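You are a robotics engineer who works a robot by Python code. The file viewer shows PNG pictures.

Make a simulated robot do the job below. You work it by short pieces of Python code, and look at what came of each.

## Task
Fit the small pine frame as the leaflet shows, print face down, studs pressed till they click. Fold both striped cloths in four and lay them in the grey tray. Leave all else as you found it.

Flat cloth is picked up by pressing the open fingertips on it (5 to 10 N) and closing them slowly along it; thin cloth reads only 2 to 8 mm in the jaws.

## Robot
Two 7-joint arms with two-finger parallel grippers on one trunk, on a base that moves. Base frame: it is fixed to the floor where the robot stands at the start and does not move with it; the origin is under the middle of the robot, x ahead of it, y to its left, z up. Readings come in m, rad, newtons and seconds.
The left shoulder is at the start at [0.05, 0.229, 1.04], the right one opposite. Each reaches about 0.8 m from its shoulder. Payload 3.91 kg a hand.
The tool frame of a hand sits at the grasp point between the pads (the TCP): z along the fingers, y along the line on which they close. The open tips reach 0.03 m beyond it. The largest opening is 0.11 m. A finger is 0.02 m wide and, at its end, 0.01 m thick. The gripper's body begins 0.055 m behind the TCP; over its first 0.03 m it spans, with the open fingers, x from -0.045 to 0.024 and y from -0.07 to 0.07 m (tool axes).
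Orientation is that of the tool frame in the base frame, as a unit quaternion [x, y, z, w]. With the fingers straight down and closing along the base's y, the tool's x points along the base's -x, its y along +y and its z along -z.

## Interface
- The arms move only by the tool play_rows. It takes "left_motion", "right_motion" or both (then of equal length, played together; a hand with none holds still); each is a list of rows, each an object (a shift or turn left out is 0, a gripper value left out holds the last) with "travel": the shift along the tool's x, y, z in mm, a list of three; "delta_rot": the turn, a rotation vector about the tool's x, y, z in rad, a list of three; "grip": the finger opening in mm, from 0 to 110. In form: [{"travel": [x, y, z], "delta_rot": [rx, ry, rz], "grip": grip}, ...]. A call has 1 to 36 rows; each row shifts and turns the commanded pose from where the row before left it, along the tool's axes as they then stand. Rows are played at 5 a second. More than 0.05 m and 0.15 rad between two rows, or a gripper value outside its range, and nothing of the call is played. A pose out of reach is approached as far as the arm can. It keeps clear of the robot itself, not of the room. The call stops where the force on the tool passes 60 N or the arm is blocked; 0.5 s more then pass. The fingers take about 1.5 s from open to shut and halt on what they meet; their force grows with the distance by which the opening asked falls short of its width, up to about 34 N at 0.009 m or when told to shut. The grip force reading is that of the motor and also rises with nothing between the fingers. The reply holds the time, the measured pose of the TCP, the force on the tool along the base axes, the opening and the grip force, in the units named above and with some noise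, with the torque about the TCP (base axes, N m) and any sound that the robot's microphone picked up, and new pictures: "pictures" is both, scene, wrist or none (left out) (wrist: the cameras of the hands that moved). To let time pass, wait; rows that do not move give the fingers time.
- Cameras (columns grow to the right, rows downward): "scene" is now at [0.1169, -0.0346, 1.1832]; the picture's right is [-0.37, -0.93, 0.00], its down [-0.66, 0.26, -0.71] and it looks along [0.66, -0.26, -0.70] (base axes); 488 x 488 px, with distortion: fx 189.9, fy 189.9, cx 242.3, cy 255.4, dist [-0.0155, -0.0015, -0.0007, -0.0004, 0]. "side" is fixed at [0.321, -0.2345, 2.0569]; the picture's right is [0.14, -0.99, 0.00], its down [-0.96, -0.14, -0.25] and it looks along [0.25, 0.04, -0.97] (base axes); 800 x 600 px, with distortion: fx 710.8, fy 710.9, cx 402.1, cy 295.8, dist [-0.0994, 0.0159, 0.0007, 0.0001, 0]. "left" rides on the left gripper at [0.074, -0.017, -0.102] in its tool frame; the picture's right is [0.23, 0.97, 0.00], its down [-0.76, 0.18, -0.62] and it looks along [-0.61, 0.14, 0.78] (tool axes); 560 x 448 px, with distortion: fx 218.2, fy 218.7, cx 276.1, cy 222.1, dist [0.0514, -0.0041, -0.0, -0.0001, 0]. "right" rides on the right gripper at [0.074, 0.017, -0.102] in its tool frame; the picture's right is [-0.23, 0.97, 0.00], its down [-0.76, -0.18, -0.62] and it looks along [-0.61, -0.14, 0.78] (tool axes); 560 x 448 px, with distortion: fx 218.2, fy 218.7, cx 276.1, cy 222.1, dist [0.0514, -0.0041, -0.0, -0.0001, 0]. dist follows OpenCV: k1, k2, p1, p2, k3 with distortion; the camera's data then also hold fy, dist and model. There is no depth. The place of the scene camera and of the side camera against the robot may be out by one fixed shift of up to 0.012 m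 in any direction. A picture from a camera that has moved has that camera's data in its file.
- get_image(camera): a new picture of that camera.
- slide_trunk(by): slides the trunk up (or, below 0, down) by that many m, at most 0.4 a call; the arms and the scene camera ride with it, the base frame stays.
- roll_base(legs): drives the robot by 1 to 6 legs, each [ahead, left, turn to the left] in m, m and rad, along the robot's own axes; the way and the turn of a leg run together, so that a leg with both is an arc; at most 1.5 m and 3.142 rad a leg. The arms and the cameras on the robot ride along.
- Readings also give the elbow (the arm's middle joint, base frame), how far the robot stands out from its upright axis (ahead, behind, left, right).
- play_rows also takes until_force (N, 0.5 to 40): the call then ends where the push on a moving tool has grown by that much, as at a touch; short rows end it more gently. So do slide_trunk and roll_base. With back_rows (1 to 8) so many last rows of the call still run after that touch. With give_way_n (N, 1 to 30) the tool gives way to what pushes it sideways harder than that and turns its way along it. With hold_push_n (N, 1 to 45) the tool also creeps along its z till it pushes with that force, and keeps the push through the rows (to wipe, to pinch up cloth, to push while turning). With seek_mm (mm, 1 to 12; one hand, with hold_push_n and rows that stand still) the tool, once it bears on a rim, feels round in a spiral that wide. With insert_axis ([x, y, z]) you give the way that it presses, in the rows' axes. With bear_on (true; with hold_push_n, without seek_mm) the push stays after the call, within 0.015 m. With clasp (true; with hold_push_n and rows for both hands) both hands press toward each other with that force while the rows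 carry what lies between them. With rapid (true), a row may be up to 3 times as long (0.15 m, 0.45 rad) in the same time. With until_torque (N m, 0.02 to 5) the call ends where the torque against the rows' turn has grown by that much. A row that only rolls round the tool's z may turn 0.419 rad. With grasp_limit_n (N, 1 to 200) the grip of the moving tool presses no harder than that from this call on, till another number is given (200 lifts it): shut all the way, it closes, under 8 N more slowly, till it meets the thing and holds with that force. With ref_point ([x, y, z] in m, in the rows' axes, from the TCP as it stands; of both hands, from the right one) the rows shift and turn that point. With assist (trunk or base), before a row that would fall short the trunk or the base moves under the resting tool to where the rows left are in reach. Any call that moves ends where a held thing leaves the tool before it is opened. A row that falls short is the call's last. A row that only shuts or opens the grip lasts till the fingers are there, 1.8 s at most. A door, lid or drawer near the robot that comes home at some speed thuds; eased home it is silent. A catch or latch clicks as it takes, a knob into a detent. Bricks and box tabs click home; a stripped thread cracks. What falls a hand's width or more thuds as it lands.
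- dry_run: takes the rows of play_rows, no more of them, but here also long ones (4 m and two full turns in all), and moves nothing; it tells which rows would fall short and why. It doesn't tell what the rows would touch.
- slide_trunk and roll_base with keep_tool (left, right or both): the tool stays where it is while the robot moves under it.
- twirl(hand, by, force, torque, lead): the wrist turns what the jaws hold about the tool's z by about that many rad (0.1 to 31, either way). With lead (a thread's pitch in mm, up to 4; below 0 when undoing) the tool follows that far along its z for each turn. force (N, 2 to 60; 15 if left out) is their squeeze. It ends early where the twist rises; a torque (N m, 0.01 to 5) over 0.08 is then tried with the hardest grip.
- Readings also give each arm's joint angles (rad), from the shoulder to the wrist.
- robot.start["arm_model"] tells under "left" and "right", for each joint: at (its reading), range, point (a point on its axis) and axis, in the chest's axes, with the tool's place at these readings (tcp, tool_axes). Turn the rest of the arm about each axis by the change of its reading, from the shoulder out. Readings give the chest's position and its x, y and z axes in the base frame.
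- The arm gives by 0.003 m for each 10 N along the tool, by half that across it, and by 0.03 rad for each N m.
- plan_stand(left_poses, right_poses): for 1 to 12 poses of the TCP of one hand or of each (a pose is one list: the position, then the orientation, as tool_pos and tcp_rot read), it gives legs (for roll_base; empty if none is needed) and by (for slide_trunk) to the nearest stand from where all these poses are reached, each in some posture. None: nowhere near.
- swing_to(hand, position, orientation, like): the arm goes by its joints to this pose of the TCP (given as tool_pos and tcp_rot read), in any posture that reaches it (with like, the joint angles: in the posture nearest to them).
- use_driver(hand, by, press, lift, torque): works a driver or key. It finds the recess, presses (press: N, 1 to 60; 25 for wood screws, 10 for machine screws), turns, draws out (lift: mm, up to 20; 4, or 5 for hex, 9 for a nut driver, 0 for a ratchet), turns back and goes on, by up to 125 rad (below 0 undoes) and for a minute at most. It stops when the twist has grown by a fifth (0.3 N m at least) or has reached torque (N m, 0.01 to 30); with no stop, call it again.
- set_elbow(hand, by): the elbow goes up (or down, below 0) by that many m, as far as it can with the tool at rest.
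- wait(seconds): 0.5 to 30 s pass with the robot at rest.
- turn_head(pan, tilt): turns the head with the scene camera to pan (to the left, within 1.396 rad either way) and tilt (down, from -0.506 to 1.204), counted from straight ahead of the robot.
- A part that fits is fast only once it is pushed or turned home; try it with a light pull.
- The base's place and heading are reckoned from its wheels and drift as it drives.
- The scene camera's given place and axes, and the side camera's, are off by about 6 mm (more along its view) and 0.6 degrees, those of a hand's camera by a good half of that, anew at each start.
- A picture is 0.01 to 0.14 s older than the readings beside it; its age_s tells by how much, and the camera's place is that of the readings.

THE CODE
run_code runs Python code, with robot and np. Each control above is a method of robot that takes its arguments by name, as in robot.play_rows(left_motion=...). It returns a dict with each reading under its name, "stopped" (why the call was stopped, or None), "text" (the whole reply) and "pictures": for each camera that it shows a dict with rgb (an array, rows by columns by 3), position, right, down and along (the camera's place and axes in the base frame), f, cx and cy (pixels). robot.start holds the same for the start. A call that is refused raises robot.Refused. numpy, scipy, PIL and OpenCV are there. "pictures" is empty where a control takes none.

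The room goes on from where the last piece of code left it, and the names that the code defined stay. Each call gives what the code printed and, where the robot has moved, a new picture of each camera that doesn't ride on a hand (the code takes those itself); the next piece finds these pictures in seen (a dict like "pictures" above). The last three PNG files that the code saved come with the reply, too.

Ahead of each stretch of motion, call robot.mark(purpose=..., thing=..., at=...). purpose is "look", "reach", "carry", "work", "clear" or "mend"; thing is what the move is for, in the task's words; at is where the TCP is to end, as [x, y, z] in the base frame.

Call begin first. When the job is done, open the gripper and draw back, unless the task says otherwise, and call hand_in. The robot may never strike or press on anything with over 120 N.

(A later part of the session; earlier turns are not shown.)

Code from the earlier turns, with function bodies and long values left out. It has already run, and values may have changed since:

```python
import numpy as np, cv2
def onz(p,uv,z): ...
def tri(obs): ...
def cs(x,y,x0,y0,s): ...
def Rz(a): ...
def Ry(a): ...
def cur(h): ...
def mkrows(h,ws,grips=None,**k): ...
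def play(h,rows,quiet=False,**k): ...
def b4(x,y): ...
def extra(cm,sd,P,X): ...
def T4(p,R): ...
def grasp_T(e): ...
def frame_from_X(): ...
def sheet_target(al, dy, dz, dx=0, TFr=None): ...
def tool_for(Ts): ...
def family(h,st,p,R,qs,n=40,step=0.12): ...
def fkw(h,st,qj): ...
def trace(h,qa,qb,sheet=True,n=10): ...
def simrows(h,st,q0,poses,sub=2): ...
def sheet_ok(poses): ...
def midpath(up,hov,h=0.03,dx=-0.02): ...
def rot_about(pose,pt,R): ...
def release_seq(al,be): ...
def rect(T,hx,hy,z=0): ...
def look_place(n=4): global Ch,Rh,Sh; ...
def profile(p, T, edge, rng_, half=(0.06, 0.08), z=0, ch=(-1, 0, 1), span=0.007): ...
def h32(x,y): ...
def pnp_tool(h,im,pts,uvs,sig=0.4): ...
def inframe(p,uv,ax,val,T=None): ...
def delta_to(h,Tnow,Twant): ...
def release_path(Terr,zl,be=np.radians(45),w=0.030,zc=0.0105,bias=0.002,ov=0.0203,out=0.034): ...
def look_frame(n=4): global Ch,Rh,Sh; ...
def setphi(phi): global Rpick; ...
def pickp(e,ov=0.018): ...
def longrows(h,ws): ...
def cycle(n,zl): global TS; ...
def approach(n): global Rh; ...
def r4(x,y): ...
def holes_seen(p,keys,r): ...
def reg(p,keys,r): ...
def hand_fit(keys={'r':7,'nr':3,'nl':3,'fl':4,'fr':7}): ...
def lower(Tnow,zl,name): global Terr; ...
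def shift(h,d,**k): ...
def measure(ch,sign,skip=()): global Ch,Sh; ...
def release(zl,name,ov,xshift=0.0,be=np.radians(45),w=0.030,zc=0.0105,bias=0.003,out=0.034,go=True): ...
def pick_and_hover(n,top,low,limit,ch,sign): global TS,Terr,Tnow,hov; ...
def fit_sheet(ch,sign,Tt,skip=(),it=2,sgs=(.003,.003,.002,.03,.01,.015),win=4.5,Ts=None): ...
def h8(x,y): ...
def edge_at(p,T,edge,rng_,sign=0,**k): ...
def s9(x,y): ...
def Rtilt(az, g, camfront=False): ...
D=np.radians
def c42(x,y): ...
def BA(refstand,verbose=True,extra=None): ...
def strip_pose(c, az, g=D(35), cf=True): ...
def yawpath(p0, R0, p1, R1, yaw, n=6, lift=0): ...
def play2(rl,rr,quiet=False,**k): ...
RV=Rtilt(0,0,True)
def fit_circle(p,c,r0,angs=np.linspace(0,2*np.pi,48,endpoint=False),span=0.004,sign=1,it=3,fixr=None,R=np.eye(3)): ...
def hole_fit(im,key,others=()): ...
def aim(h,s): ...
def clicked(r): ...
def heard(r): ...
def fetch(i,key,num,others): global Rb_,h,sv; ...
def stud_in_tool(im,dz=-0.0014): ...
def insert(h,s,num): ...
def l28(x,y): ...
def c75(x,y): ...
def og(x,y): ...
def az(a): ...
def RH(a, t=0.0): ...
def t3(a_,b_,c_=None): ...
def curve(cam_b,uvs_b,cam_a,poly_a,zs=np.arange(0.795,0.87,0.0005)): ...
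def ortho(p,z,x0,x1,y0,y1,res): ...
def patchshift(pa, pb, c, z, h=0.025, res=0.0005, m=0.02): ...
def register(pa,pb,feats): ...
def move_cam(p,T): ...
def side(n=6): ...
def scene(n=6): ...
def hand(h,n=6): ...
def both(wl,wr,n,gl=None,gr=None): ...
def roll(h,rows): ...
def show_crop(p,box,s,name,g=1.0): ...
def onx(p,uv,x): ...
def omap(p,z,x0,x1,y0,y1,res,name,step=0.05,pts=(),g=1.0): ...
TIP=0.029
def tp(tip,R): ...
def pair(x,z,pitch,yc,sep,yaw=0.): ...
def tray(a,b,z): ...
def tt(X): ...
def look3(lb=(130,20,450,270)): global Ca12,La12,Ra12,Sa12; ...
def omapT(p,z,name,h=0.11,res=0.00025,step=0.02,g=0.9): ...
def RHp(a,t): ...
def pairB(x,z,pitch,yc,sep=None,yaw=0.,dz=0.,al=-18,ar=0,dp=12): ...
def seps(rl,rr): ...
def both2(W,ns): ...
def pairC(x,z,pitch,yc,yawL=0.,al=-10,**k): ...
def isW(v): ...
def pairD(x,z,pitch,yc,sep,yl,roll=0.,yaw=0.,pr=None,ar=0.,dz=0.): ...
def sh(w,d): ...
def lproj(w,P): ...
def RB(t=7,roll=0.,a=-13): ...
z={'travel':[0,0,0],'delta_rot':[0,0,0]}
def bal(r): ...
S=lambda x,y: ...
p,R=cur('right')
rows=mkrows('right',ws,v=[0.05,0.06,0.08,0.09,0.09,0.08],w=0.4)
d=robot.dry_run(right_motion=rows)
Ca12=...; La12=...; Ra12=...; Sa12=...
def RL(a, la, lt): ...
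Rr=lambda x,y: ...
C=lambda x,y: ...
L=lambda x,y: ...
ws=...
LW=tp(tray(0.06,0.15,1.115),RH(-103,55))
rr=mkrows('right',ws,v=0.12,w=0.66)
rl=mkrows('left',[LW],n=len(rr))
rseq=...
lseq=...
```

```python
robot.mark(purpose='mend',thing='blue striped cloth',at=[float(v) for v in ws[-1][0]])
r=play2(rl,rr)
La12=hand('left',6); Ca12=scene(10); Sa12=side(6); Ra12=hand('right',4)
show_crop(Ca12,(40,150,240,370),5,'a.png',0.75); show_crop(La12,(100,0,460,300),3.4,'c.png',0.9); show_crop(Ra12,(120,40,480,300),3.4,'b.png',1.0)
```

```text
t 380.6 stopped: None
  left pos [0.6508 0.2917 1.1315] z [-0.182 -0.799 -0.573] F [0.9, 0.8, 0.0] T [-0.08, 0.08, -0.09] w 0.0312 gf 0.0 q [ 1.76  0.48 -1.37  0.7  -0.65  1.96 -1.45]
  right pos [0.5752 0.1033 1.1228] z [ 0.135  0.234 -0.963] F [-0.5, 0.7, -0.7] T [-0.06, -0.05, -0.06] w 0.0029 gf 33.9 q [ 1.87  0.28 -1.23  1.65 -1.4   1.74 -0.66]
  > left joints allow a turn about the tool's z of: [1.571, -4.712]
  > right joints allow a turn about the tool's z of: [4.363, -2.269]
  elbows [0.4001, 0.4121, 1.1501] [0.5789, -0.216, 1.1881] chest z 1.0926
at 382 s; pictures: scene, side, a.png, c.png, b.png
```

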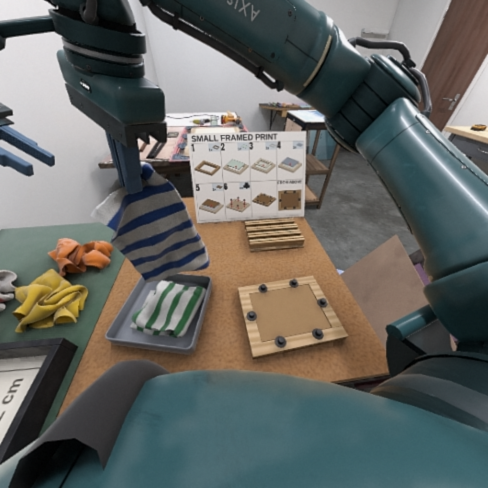

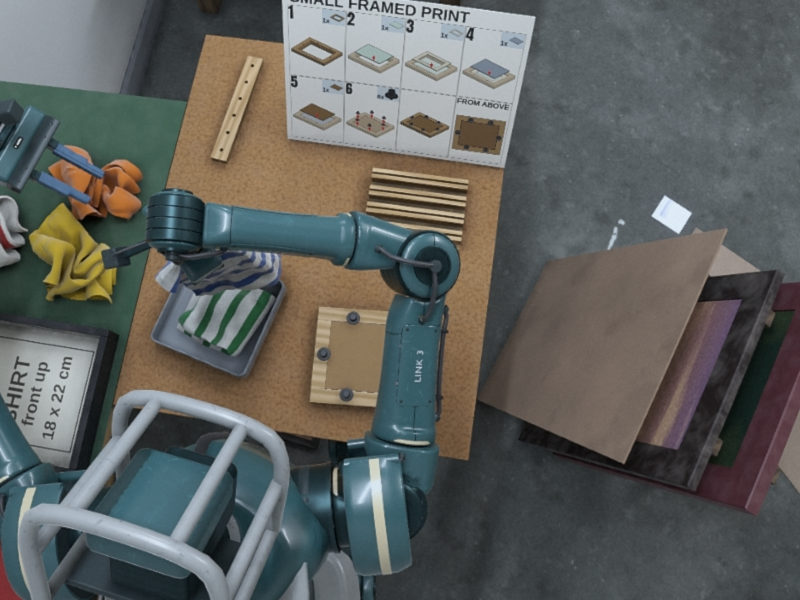

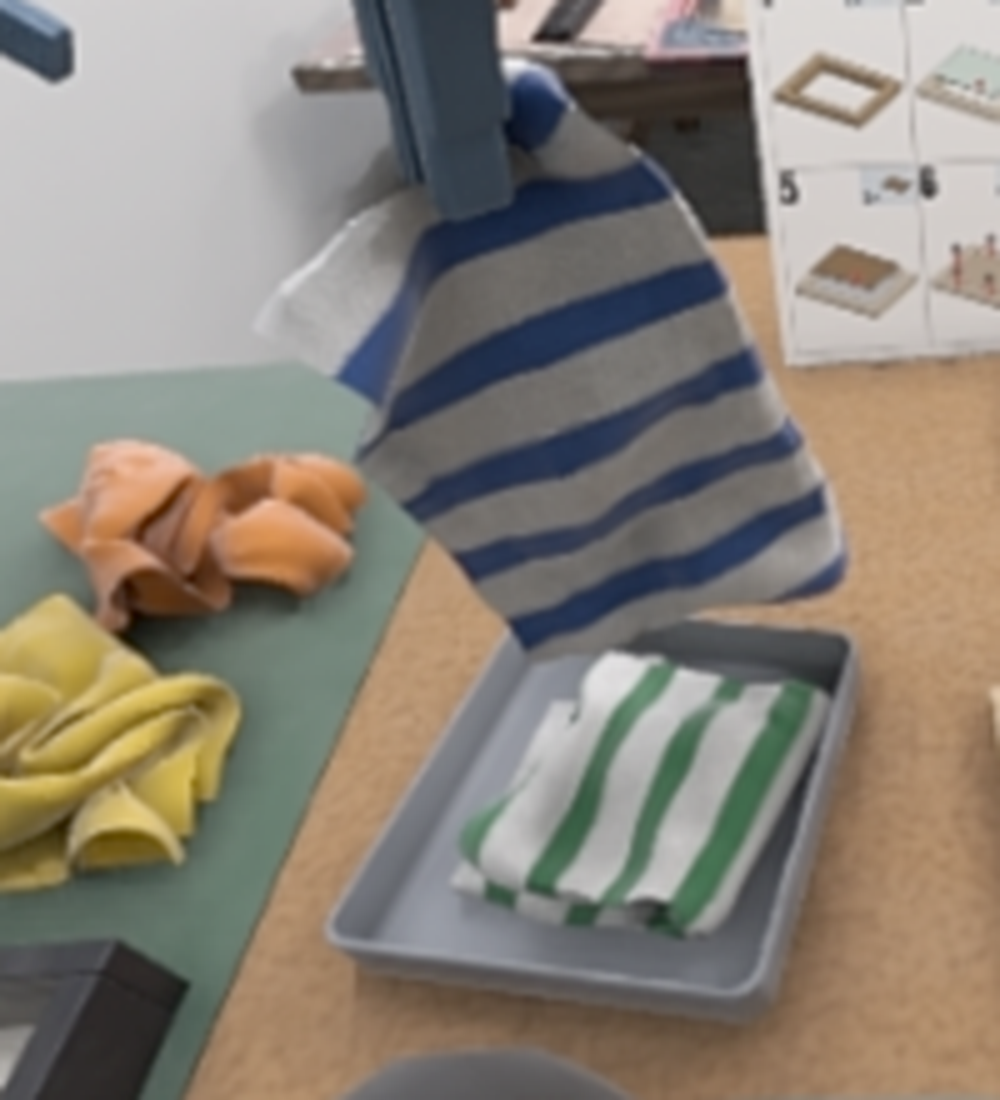

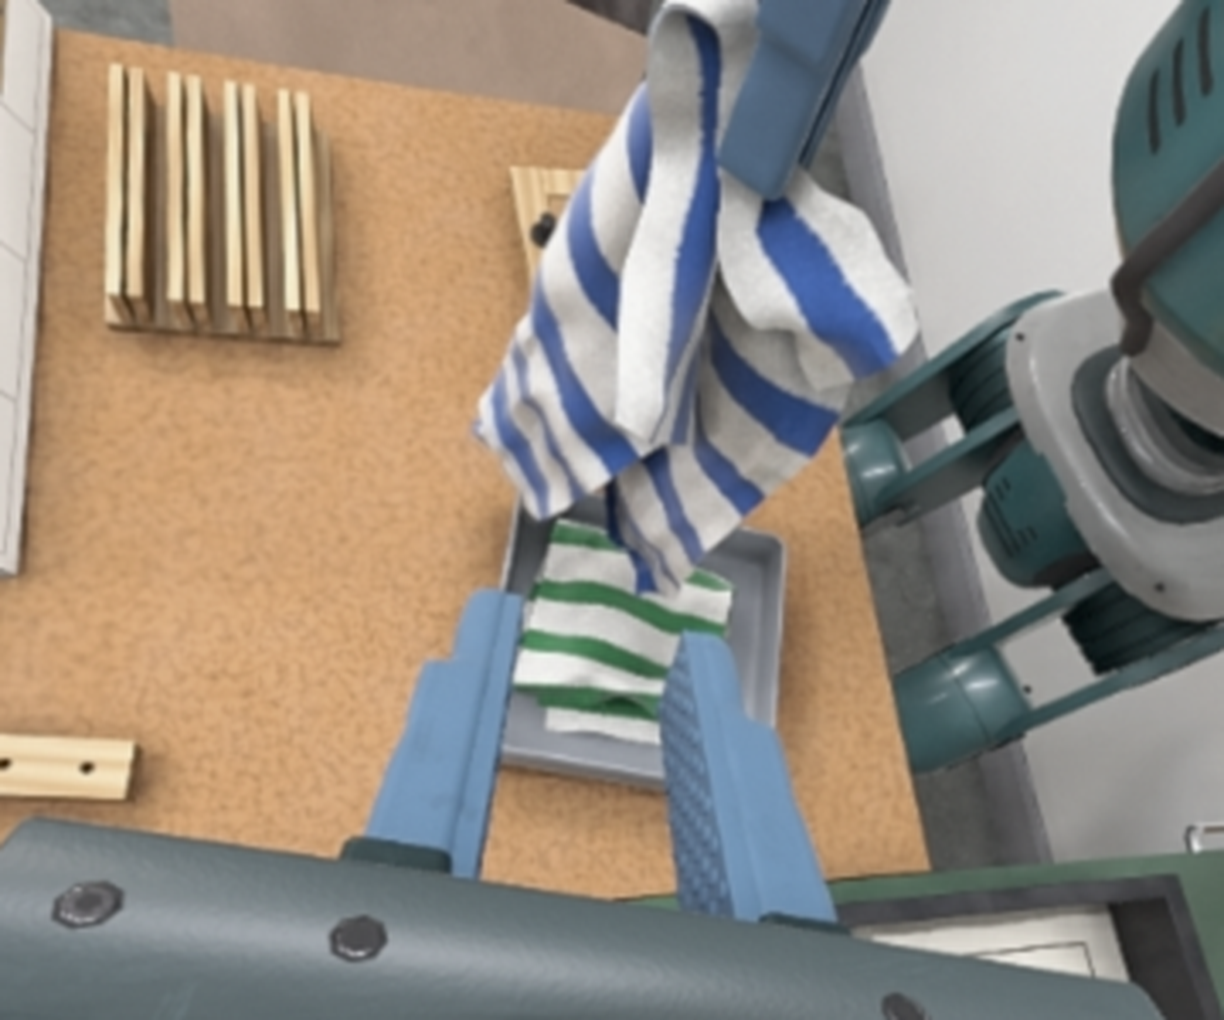

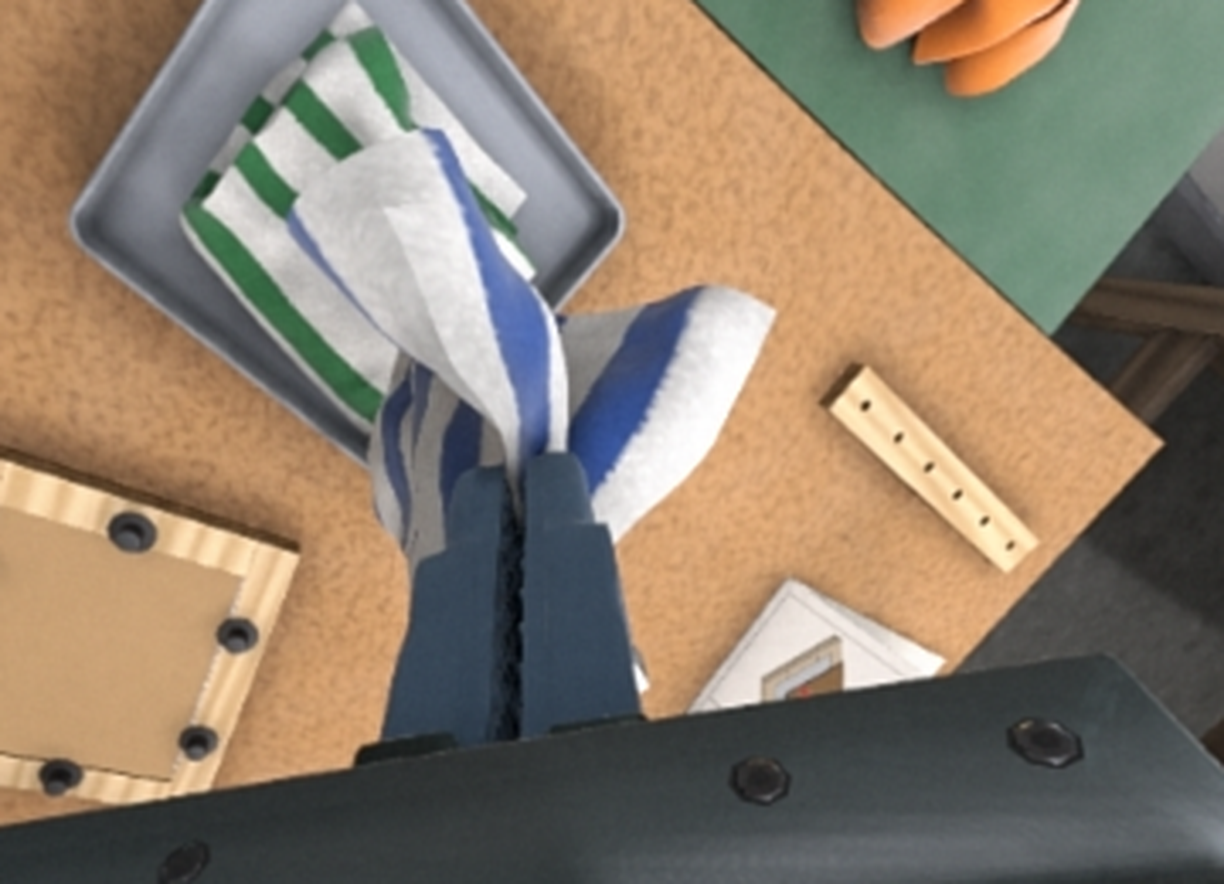

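```python
La12=hand('left',8); Ra12=hand('right',6); Ca12=scene(10)
show_crop(La12,(230,0,390,190),6,'c.png',1.0); show_crop(Ra12,(220,100,370,220),7,'b.png',1.1); show_crop(Ca12,(80,155,215,290),8,'a.png',0.7)
L=lambda x,y:(La12,cs(x,y,100,0,3.4)); Rr=lambda x,y:(Ra12,cs(x,y,120,40,3.4)); C=lambda x,y:(Ca12,cs(x,y,40,150,5))
for nm,obs in (('E',[L(617,428),Rr(775,312)]),('E',[L(617,428),Rr(775,312),C(257,330)]),('1b',[L(652,440),Rr(700,287)]),('1a',[L(668,445),Rr(645,305)]),('top1b',[L(893,360),Rr(420,128)]),('fold bottom',[L(478,430),C(845,570)]),('B',[L(672,590),C(530,650)]),('F',[L(680,5),C(520,62)])):
    X,e=tri(obs); print(nm,tt(X),e)
p,R=cur('right'); print('rt',tt(p+TIP*R[:,2])); p,R=cur('left'); print('lt',tt(p+TIP*R[:,2]))
```

```text
E [0.0572 0.0486 1.064 ] [np.float64(1.4), np.float64(1.4)]
E [0.0464 0.0549 1.0578] [np.float64(12.5), np.float64(15.3), np.float64(27.7)]
1b [0.0438 0.0414 1.0536] [np.float64(0.9), np.float64(0.9)]
1a [0.0381 0.032  1.0438] [np.float64(3.1), np.float64(3.1)]
top1b [-0.0252  0.0152  1.0799] [np.float64(0.4), np.float64(0.4)]
fold bottom [ 0.1138 -0.0922  0.8627] [np.float64(7.9), np.float64(7.9)]
B [0.0005 0.011  0.9143] [np.float64(0.5), np.float64(0.5)]
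F [ 0.0617 -0.0326  1.1218] [np.float64(1.5), np.float64(1.5)]
rt [ 0.0303 -0.0196  1.0949]
lt [0.0594 0.1497 1.1149]
at 382 s; pictures: c.png, b.png, a.png
```

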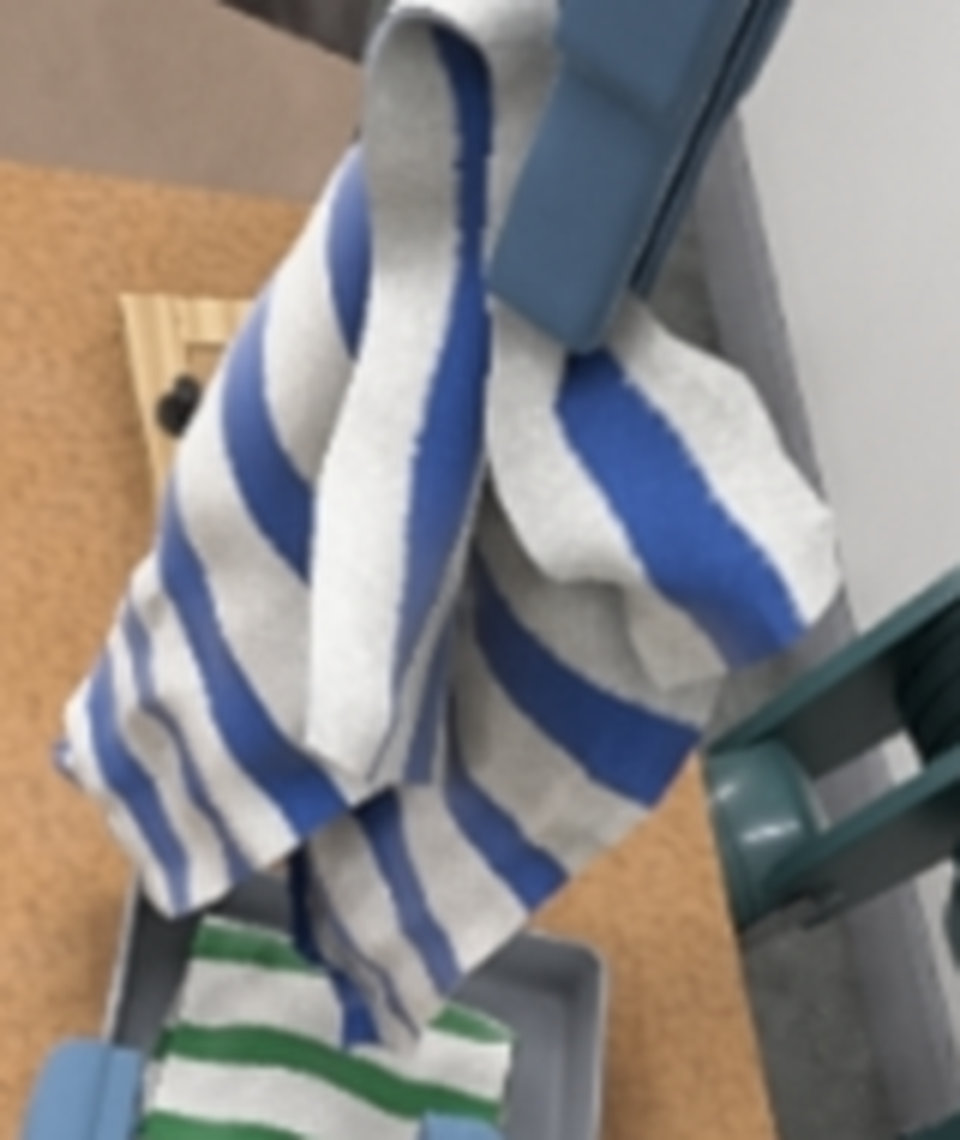

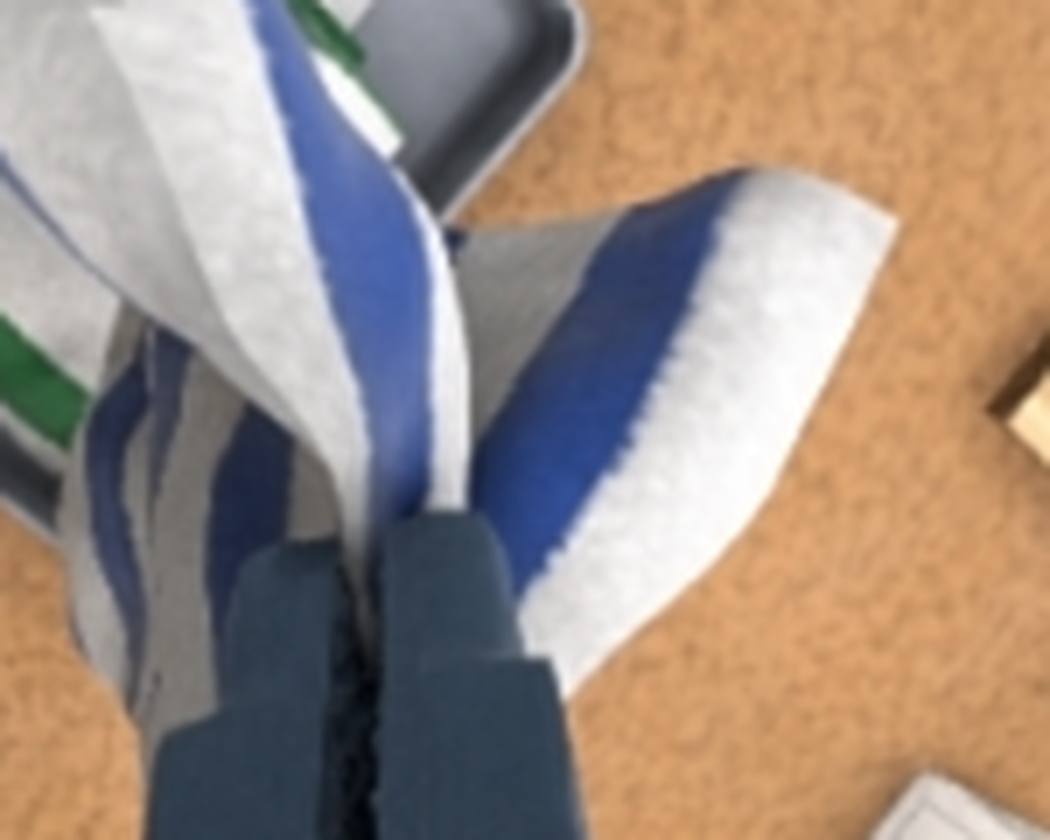

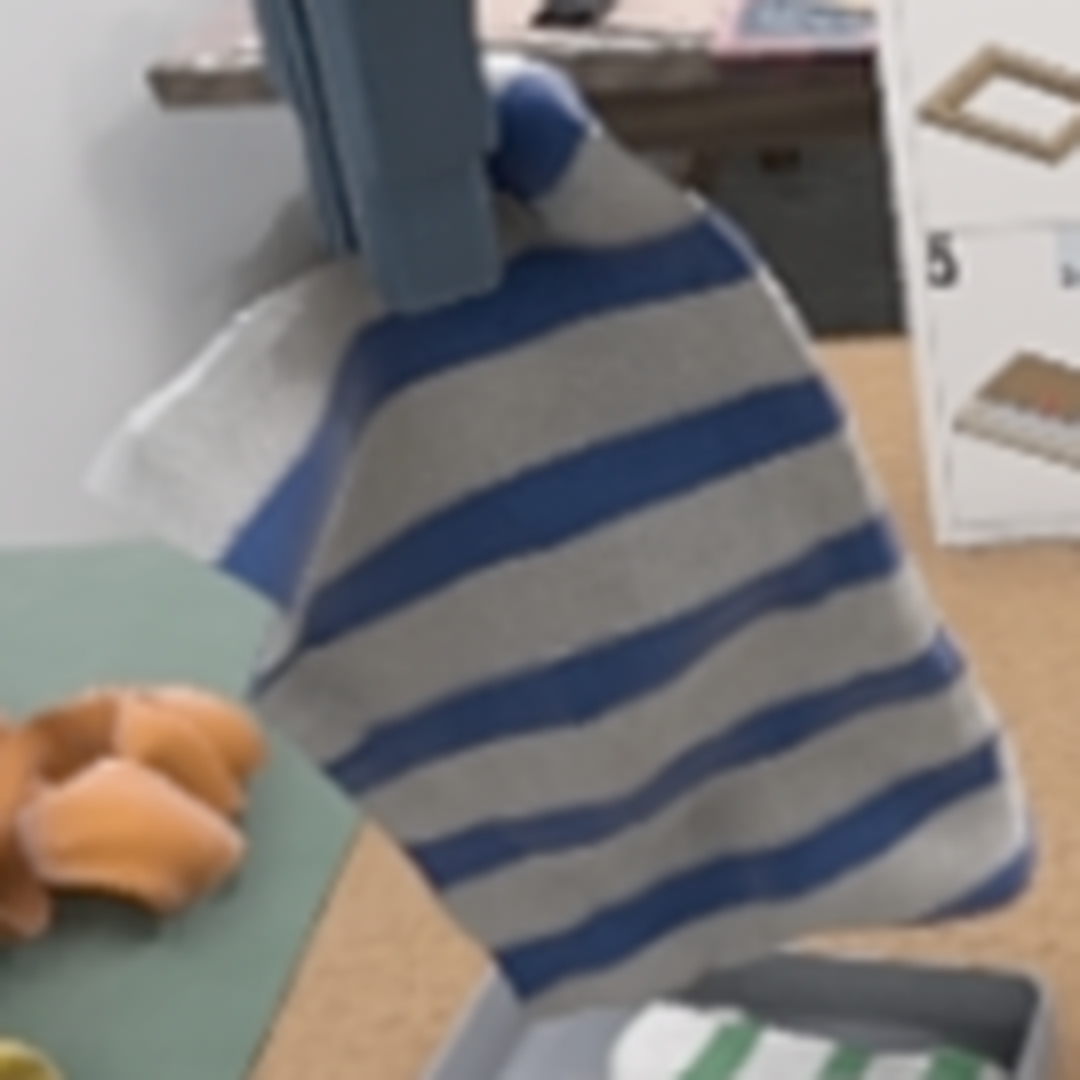

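```python
L=lambda x,y:(La12,cs(x,y,230,0,6)); Rr=lambda x,y:(Ra12,cs(x,y,220,100,7)); C=lambda x,y:(Ca12,cs(x,y,80,155,8))
for nm,obs in (('AB far 3b',[L(700,735),C(305,640)]),('AB far 3a',[L(650,807),C(255,692)]),('AB far 4b',[L(568,877),C(328,768)]),('AB far 4a',[L(530,910),C(355,797)]),('AB far 5',[L(452,985),C(428,868)]),('AB far 6',[L(412,1035),C(512,978)]),
   ('fold 2',[L(358,145),C(735,245)]),('fold 3',[L(268,300),C(830,400)]),('fold 4',[L(172,495),C(888,545)]),('fold 5',[L(128,605),C(950,655)]),('fold 6',[L(103,655),C(1000,758)]),('fold 7',[L(58,752),C(1033,862)]),
   ('E',[L(307,748),Rr(897,218)]),('1b',[L(366,778),Rr(752,167)]),('1a',[L(385,785),Rr(625,210)]),('2b',[L(405,782),Rr(468,232)]),('edge kink',[L(313,520),Rr(775,490)])):
    X,e=tri(obs); print(nm,tt(X),e)
Sa12=side(8); show_crop(Sa12,(145,230,295,320),8,'b.png',0.8)
```

```text
AB far 3b [-0.0209  0.001   1.0446] [np.float64(6.5), np.float64(6.5)]
AB far 3a [-0.0191  0.014   1.0328] [np.float64(2.2), np.float64(2.2)]
AB far 4b [-0.0121  0.015   1.0065] [np.float64(1.5), np.float64(1.5)]
AB far 4a [-0.008   0.0168  0.9942] [np.float64(1.1), np.float64(1.1)]
AB far 5 [0.0011 0.0194 0.9613] [np.float64(1.5), np.float64(1.5)]
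AB far 6 [0.001  0.0129 0.9221] [np.float64(0.8), np.float64(0.8)]
fold 2 [ 0.0661 -0.0636  1.0851] [np.float64(2.3), np.float64(2.3)]
fold 3 [ 0.0764 -0.0725  1.0469] [np.float64(0.2), np.float64(0.2)]
fold 4 [ 0.0916 -0.0718  0.9974] [np.float64(0.1), np.float64(0.1)]
fold 5 [ 0.1006 -0.0786  0.9548] [np.float64(0.1), np.float64(0.1)]
fold 6 [ 0.1047 -0.0895  0.9183] [np.float64(4.8), np.float64(4.8)]
fold 7 [ 0.1159 -0.0922  0.8654] [np.float64(7.9), np.float64(7.9)]
E [0.0572 0.0484 1.0648] [np.float64(0.6), np.float64(0.6)]
1b [0.0445 0.0424 1.0539] [np.float64(0.6), np.float64(0.6)]
1a [0.0397 0.0315 1.0417] [np.float64(2.0), np.float64(2.0)]
2b [0.0322 0.0172 1.0263] [np.float64(1.1), np.float64(1.1)]
edge kink [0.0625 0.0171 1.0796] [np.float64(0.2), np.float64(0.2)]
at 382 s; pictures: b.png
```

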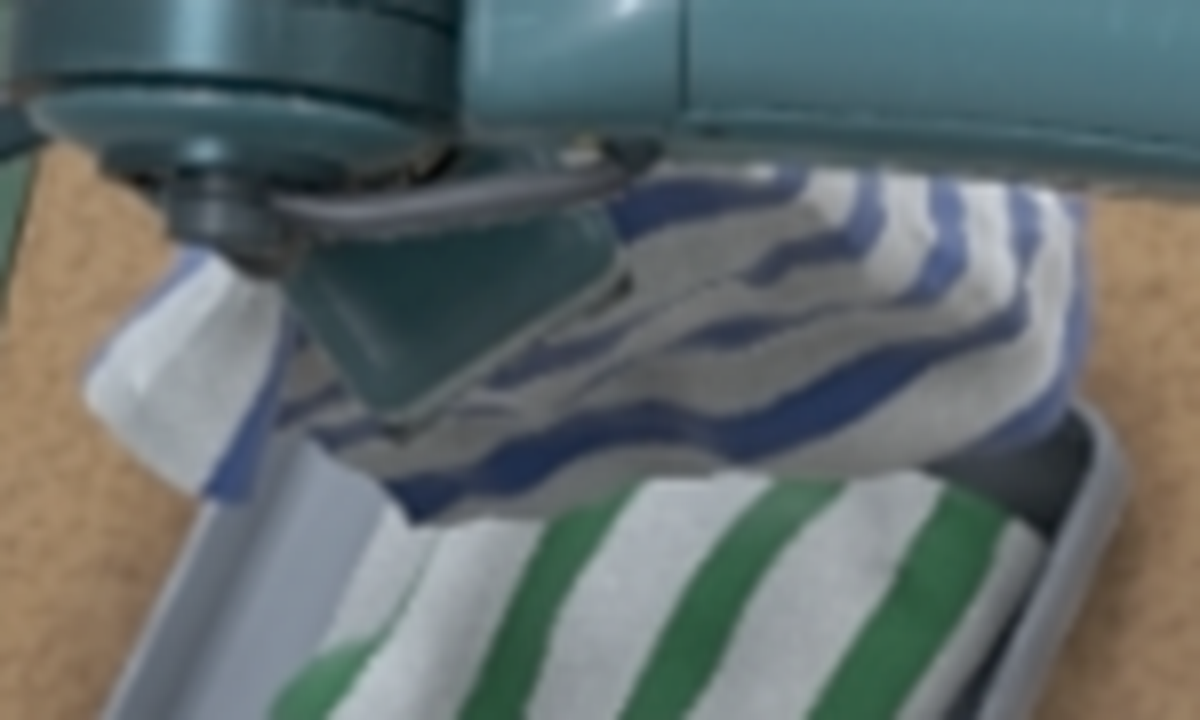

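```python
def pts_hand(w,side_):
    p,R=w; s=-0.017 if side_=='left' else 0.017
    body=[[a,b,c] for a in np.linspace(-0.045,0.024,6) for b in np.linspace(-0.07,0.07,11) for c in (-0.055,-0.085,-0.11)]
    cam=[[0.074+a,s+b,-0.115+c] for a in(-0.018,0,0.018) for b in(-0.018,0,0.018) for c in(-0.02,0,0.02)]
    brk=[[0.074-0.04*k,s*(1-k),-0.13-0.04*k] for k in np.linspace(0,1,4)]
    wr=[[0.045*np.cos(a),0.045*np.sin(a),c] for a in np.linspace(0,6.28,12) for c in(-0.13,-0.17,-0.21,-0.25)]
    fin=[[a,b,c] for a in(-0.011,0.011) for b in(-0.014,0.014) for c in np.linspace(-0.055,0.03,6)]
    return p+np.array(body+cam+brk+wr+fin)@R.T
def clr(wl,wr):
    from scipy.spatial.distance import cdist
    A=pts_hand(wl,'left');B=pts_hand(wr,'right');Dm=cdist(A,B);i,j=np.unravel_index(Dm.argmin(),Dm.shape)
    return round(Dm.min(),3),np.round((A[i]-wl[0])@wl[1],3),np.round((B[j]-wr[0])@wr[1],3)
RG=RH(-103,57); G1=tp(tray(0.046,0.020,1.049),RG); G0=(G1[0]-0.05*RG[:,2],RG)
print(clr(G1,cur('right')))
R2=tp(tray(0.04,-0.008,1.095),RL(88,75,16)); L2=tp(tray(0.058,0.034,1.095),RH(-103,62))
print(clr(L2,R2))
rows=mkrows('left',[G0,G1],grips=[46,46],v=[0.15,0.06]); print(len(rows),robot.dry_run(left_motion=rows)['text'])
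```

```text
(np.float64(0.043), array([0.011, 0.014, 0.013]), array([0.011, 0.014, 0.03 ]))
(np.float64(0.025), array([0.011, 0.014, 0.03 ]), array([0.011, 0.014, 0.03 ]))
10 every row is in reach
at 382 s; pictures: scene, side
```

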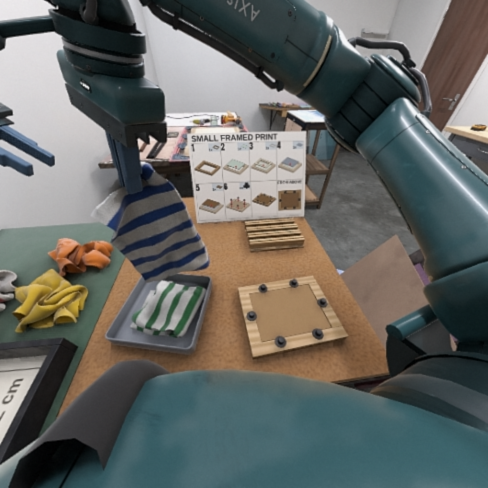

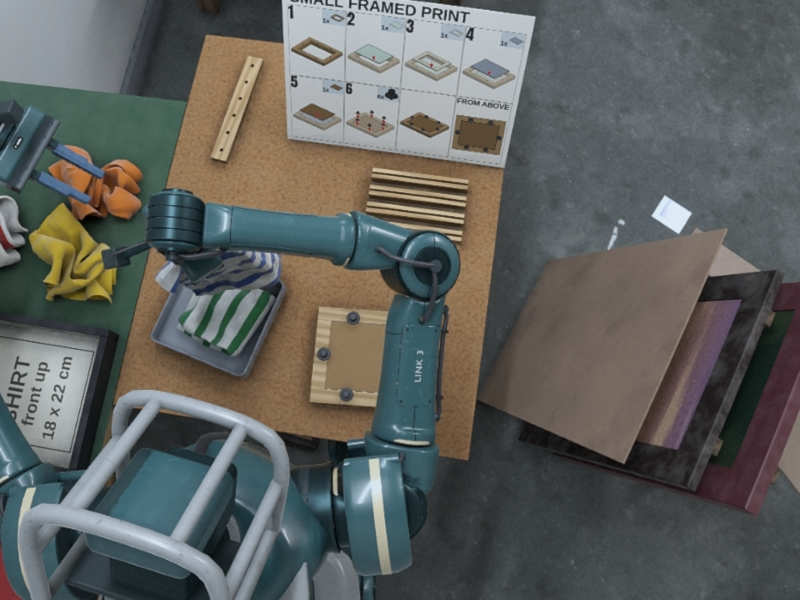

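```python
robot.mark(purpose='mend',thing='blue striped cloth',at=[float(v) for v in G1[0]])
r=play('left',rows)
La12=hand('left',6); Ca12=scene(10); Ra12=hand('right',4)
show_crop(La12,(160,0,440,270),3.8,'c.png',1.0); show_crop(Ra12,(180,60,460,260),4.2,'b.png',1.0); show_crop(Ca12,(50,140,220,290),7,'a.png',0.7)
```

```text
t 384.3 stopped: None
  left pos [0.6093 0.1693 1.0649] z [-0.186 -0.817 -0.546] F [0.6, 1.1, 0.1] T [-0.09, 0.03, -0.04] w 0.0442 gf 0.1 q [ 1.6   0.62 -1.38  1.37 -0.64  1.47 -1.25]
  > left joints allow a turn about the tool's z of: [1.92, -4.887]
at 384 s; pictures: scene, side, c.png, b.png, a.png
```

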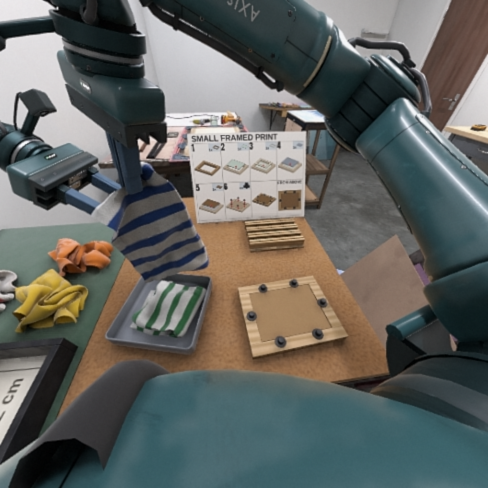

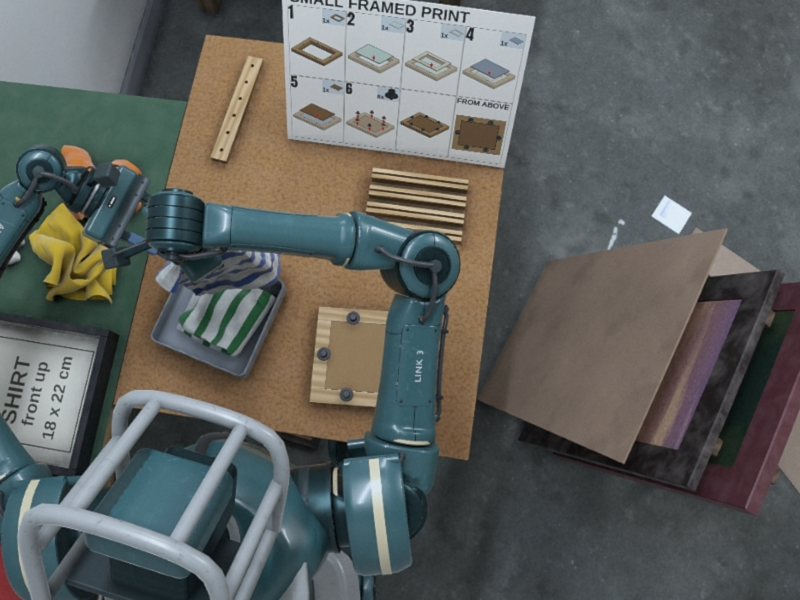

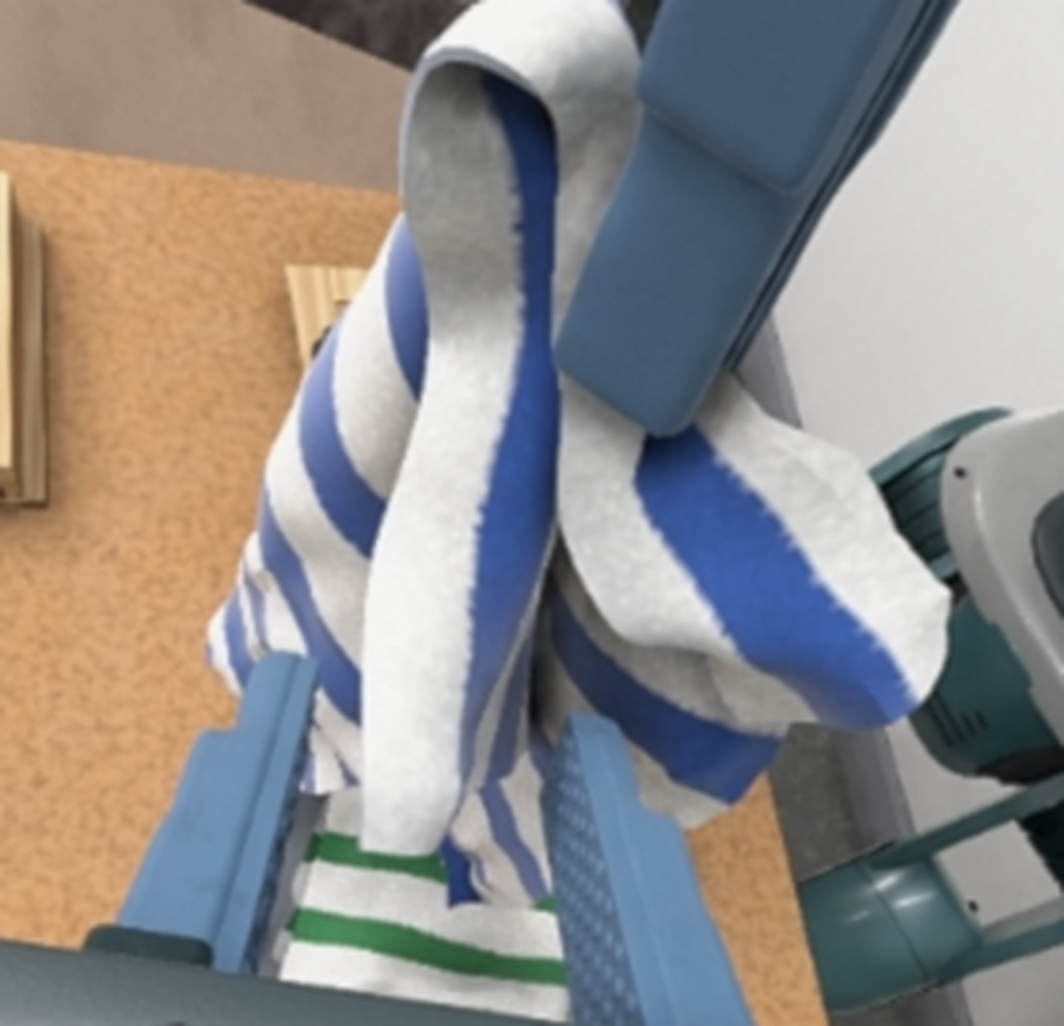

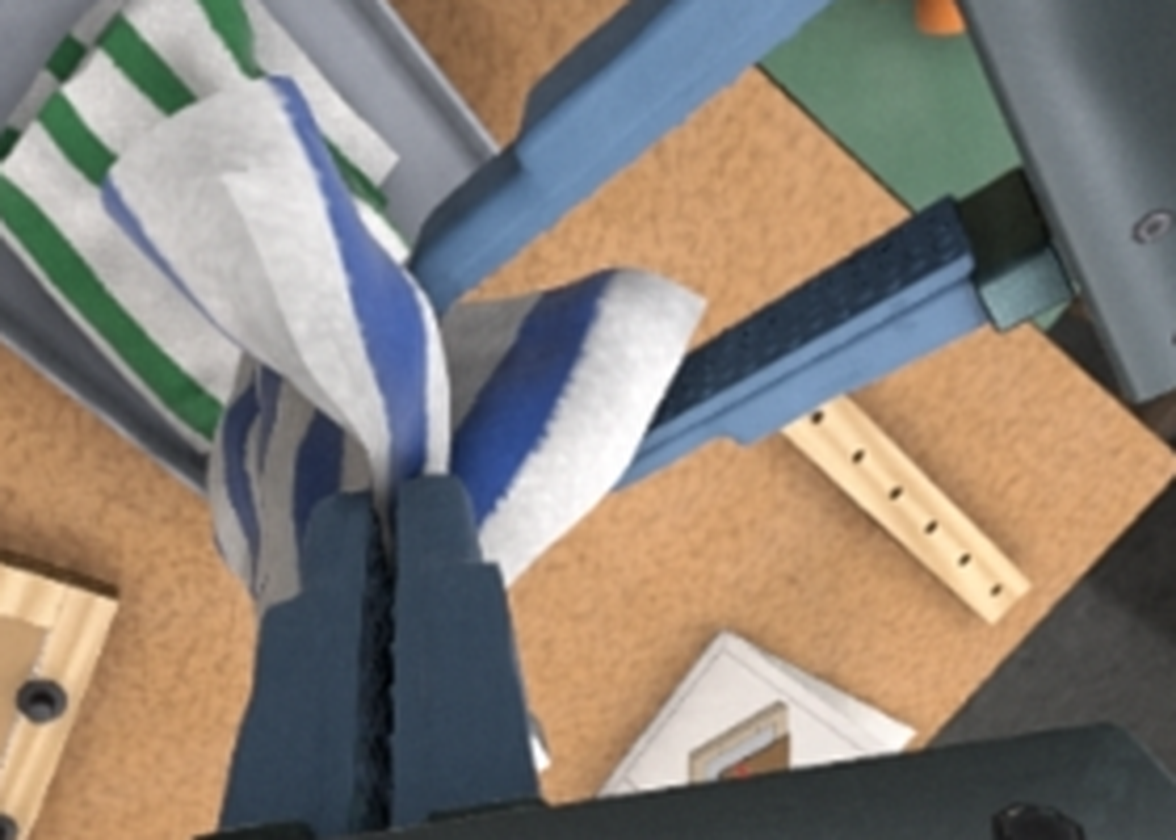

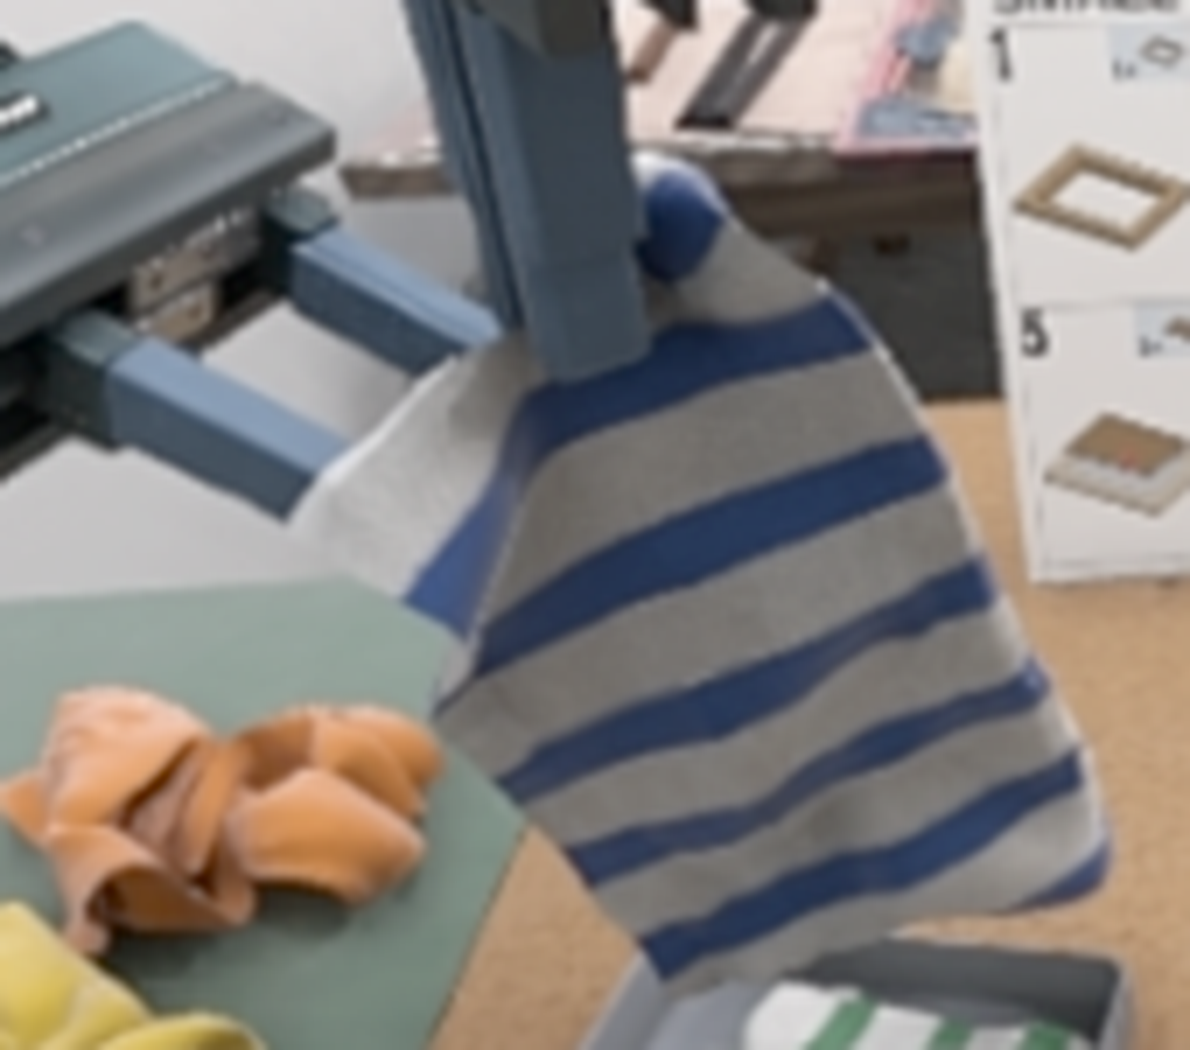

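```python
r=play('left',[dict(z,grip=0)])
La12=hand('left',6); Ra12=hand('right',4)
show_crop(La12,(160,0,440,270),3.8,'c.png',1.0); show_crop(Ra12,(180,60,460,260),4.2,'b.png',1.0)
```

```text
t 385.5 stopped: None
  left pos [0.6094 0.1693 1.0651] z [-0.185 -0.816 -0.548] F [0.6, 1.1, 0.2] T [-0.07, 0.02, -0.04] w 0.002 gf 33.6 q [ 1.6   0.62 -1.38  1.37 -0.64  1.47 -1.25]
  > left joints allow a turn about the tool's z of: [1.92, -4.887]
at 386 s; pictures: scene, side, c.png, b.png
```

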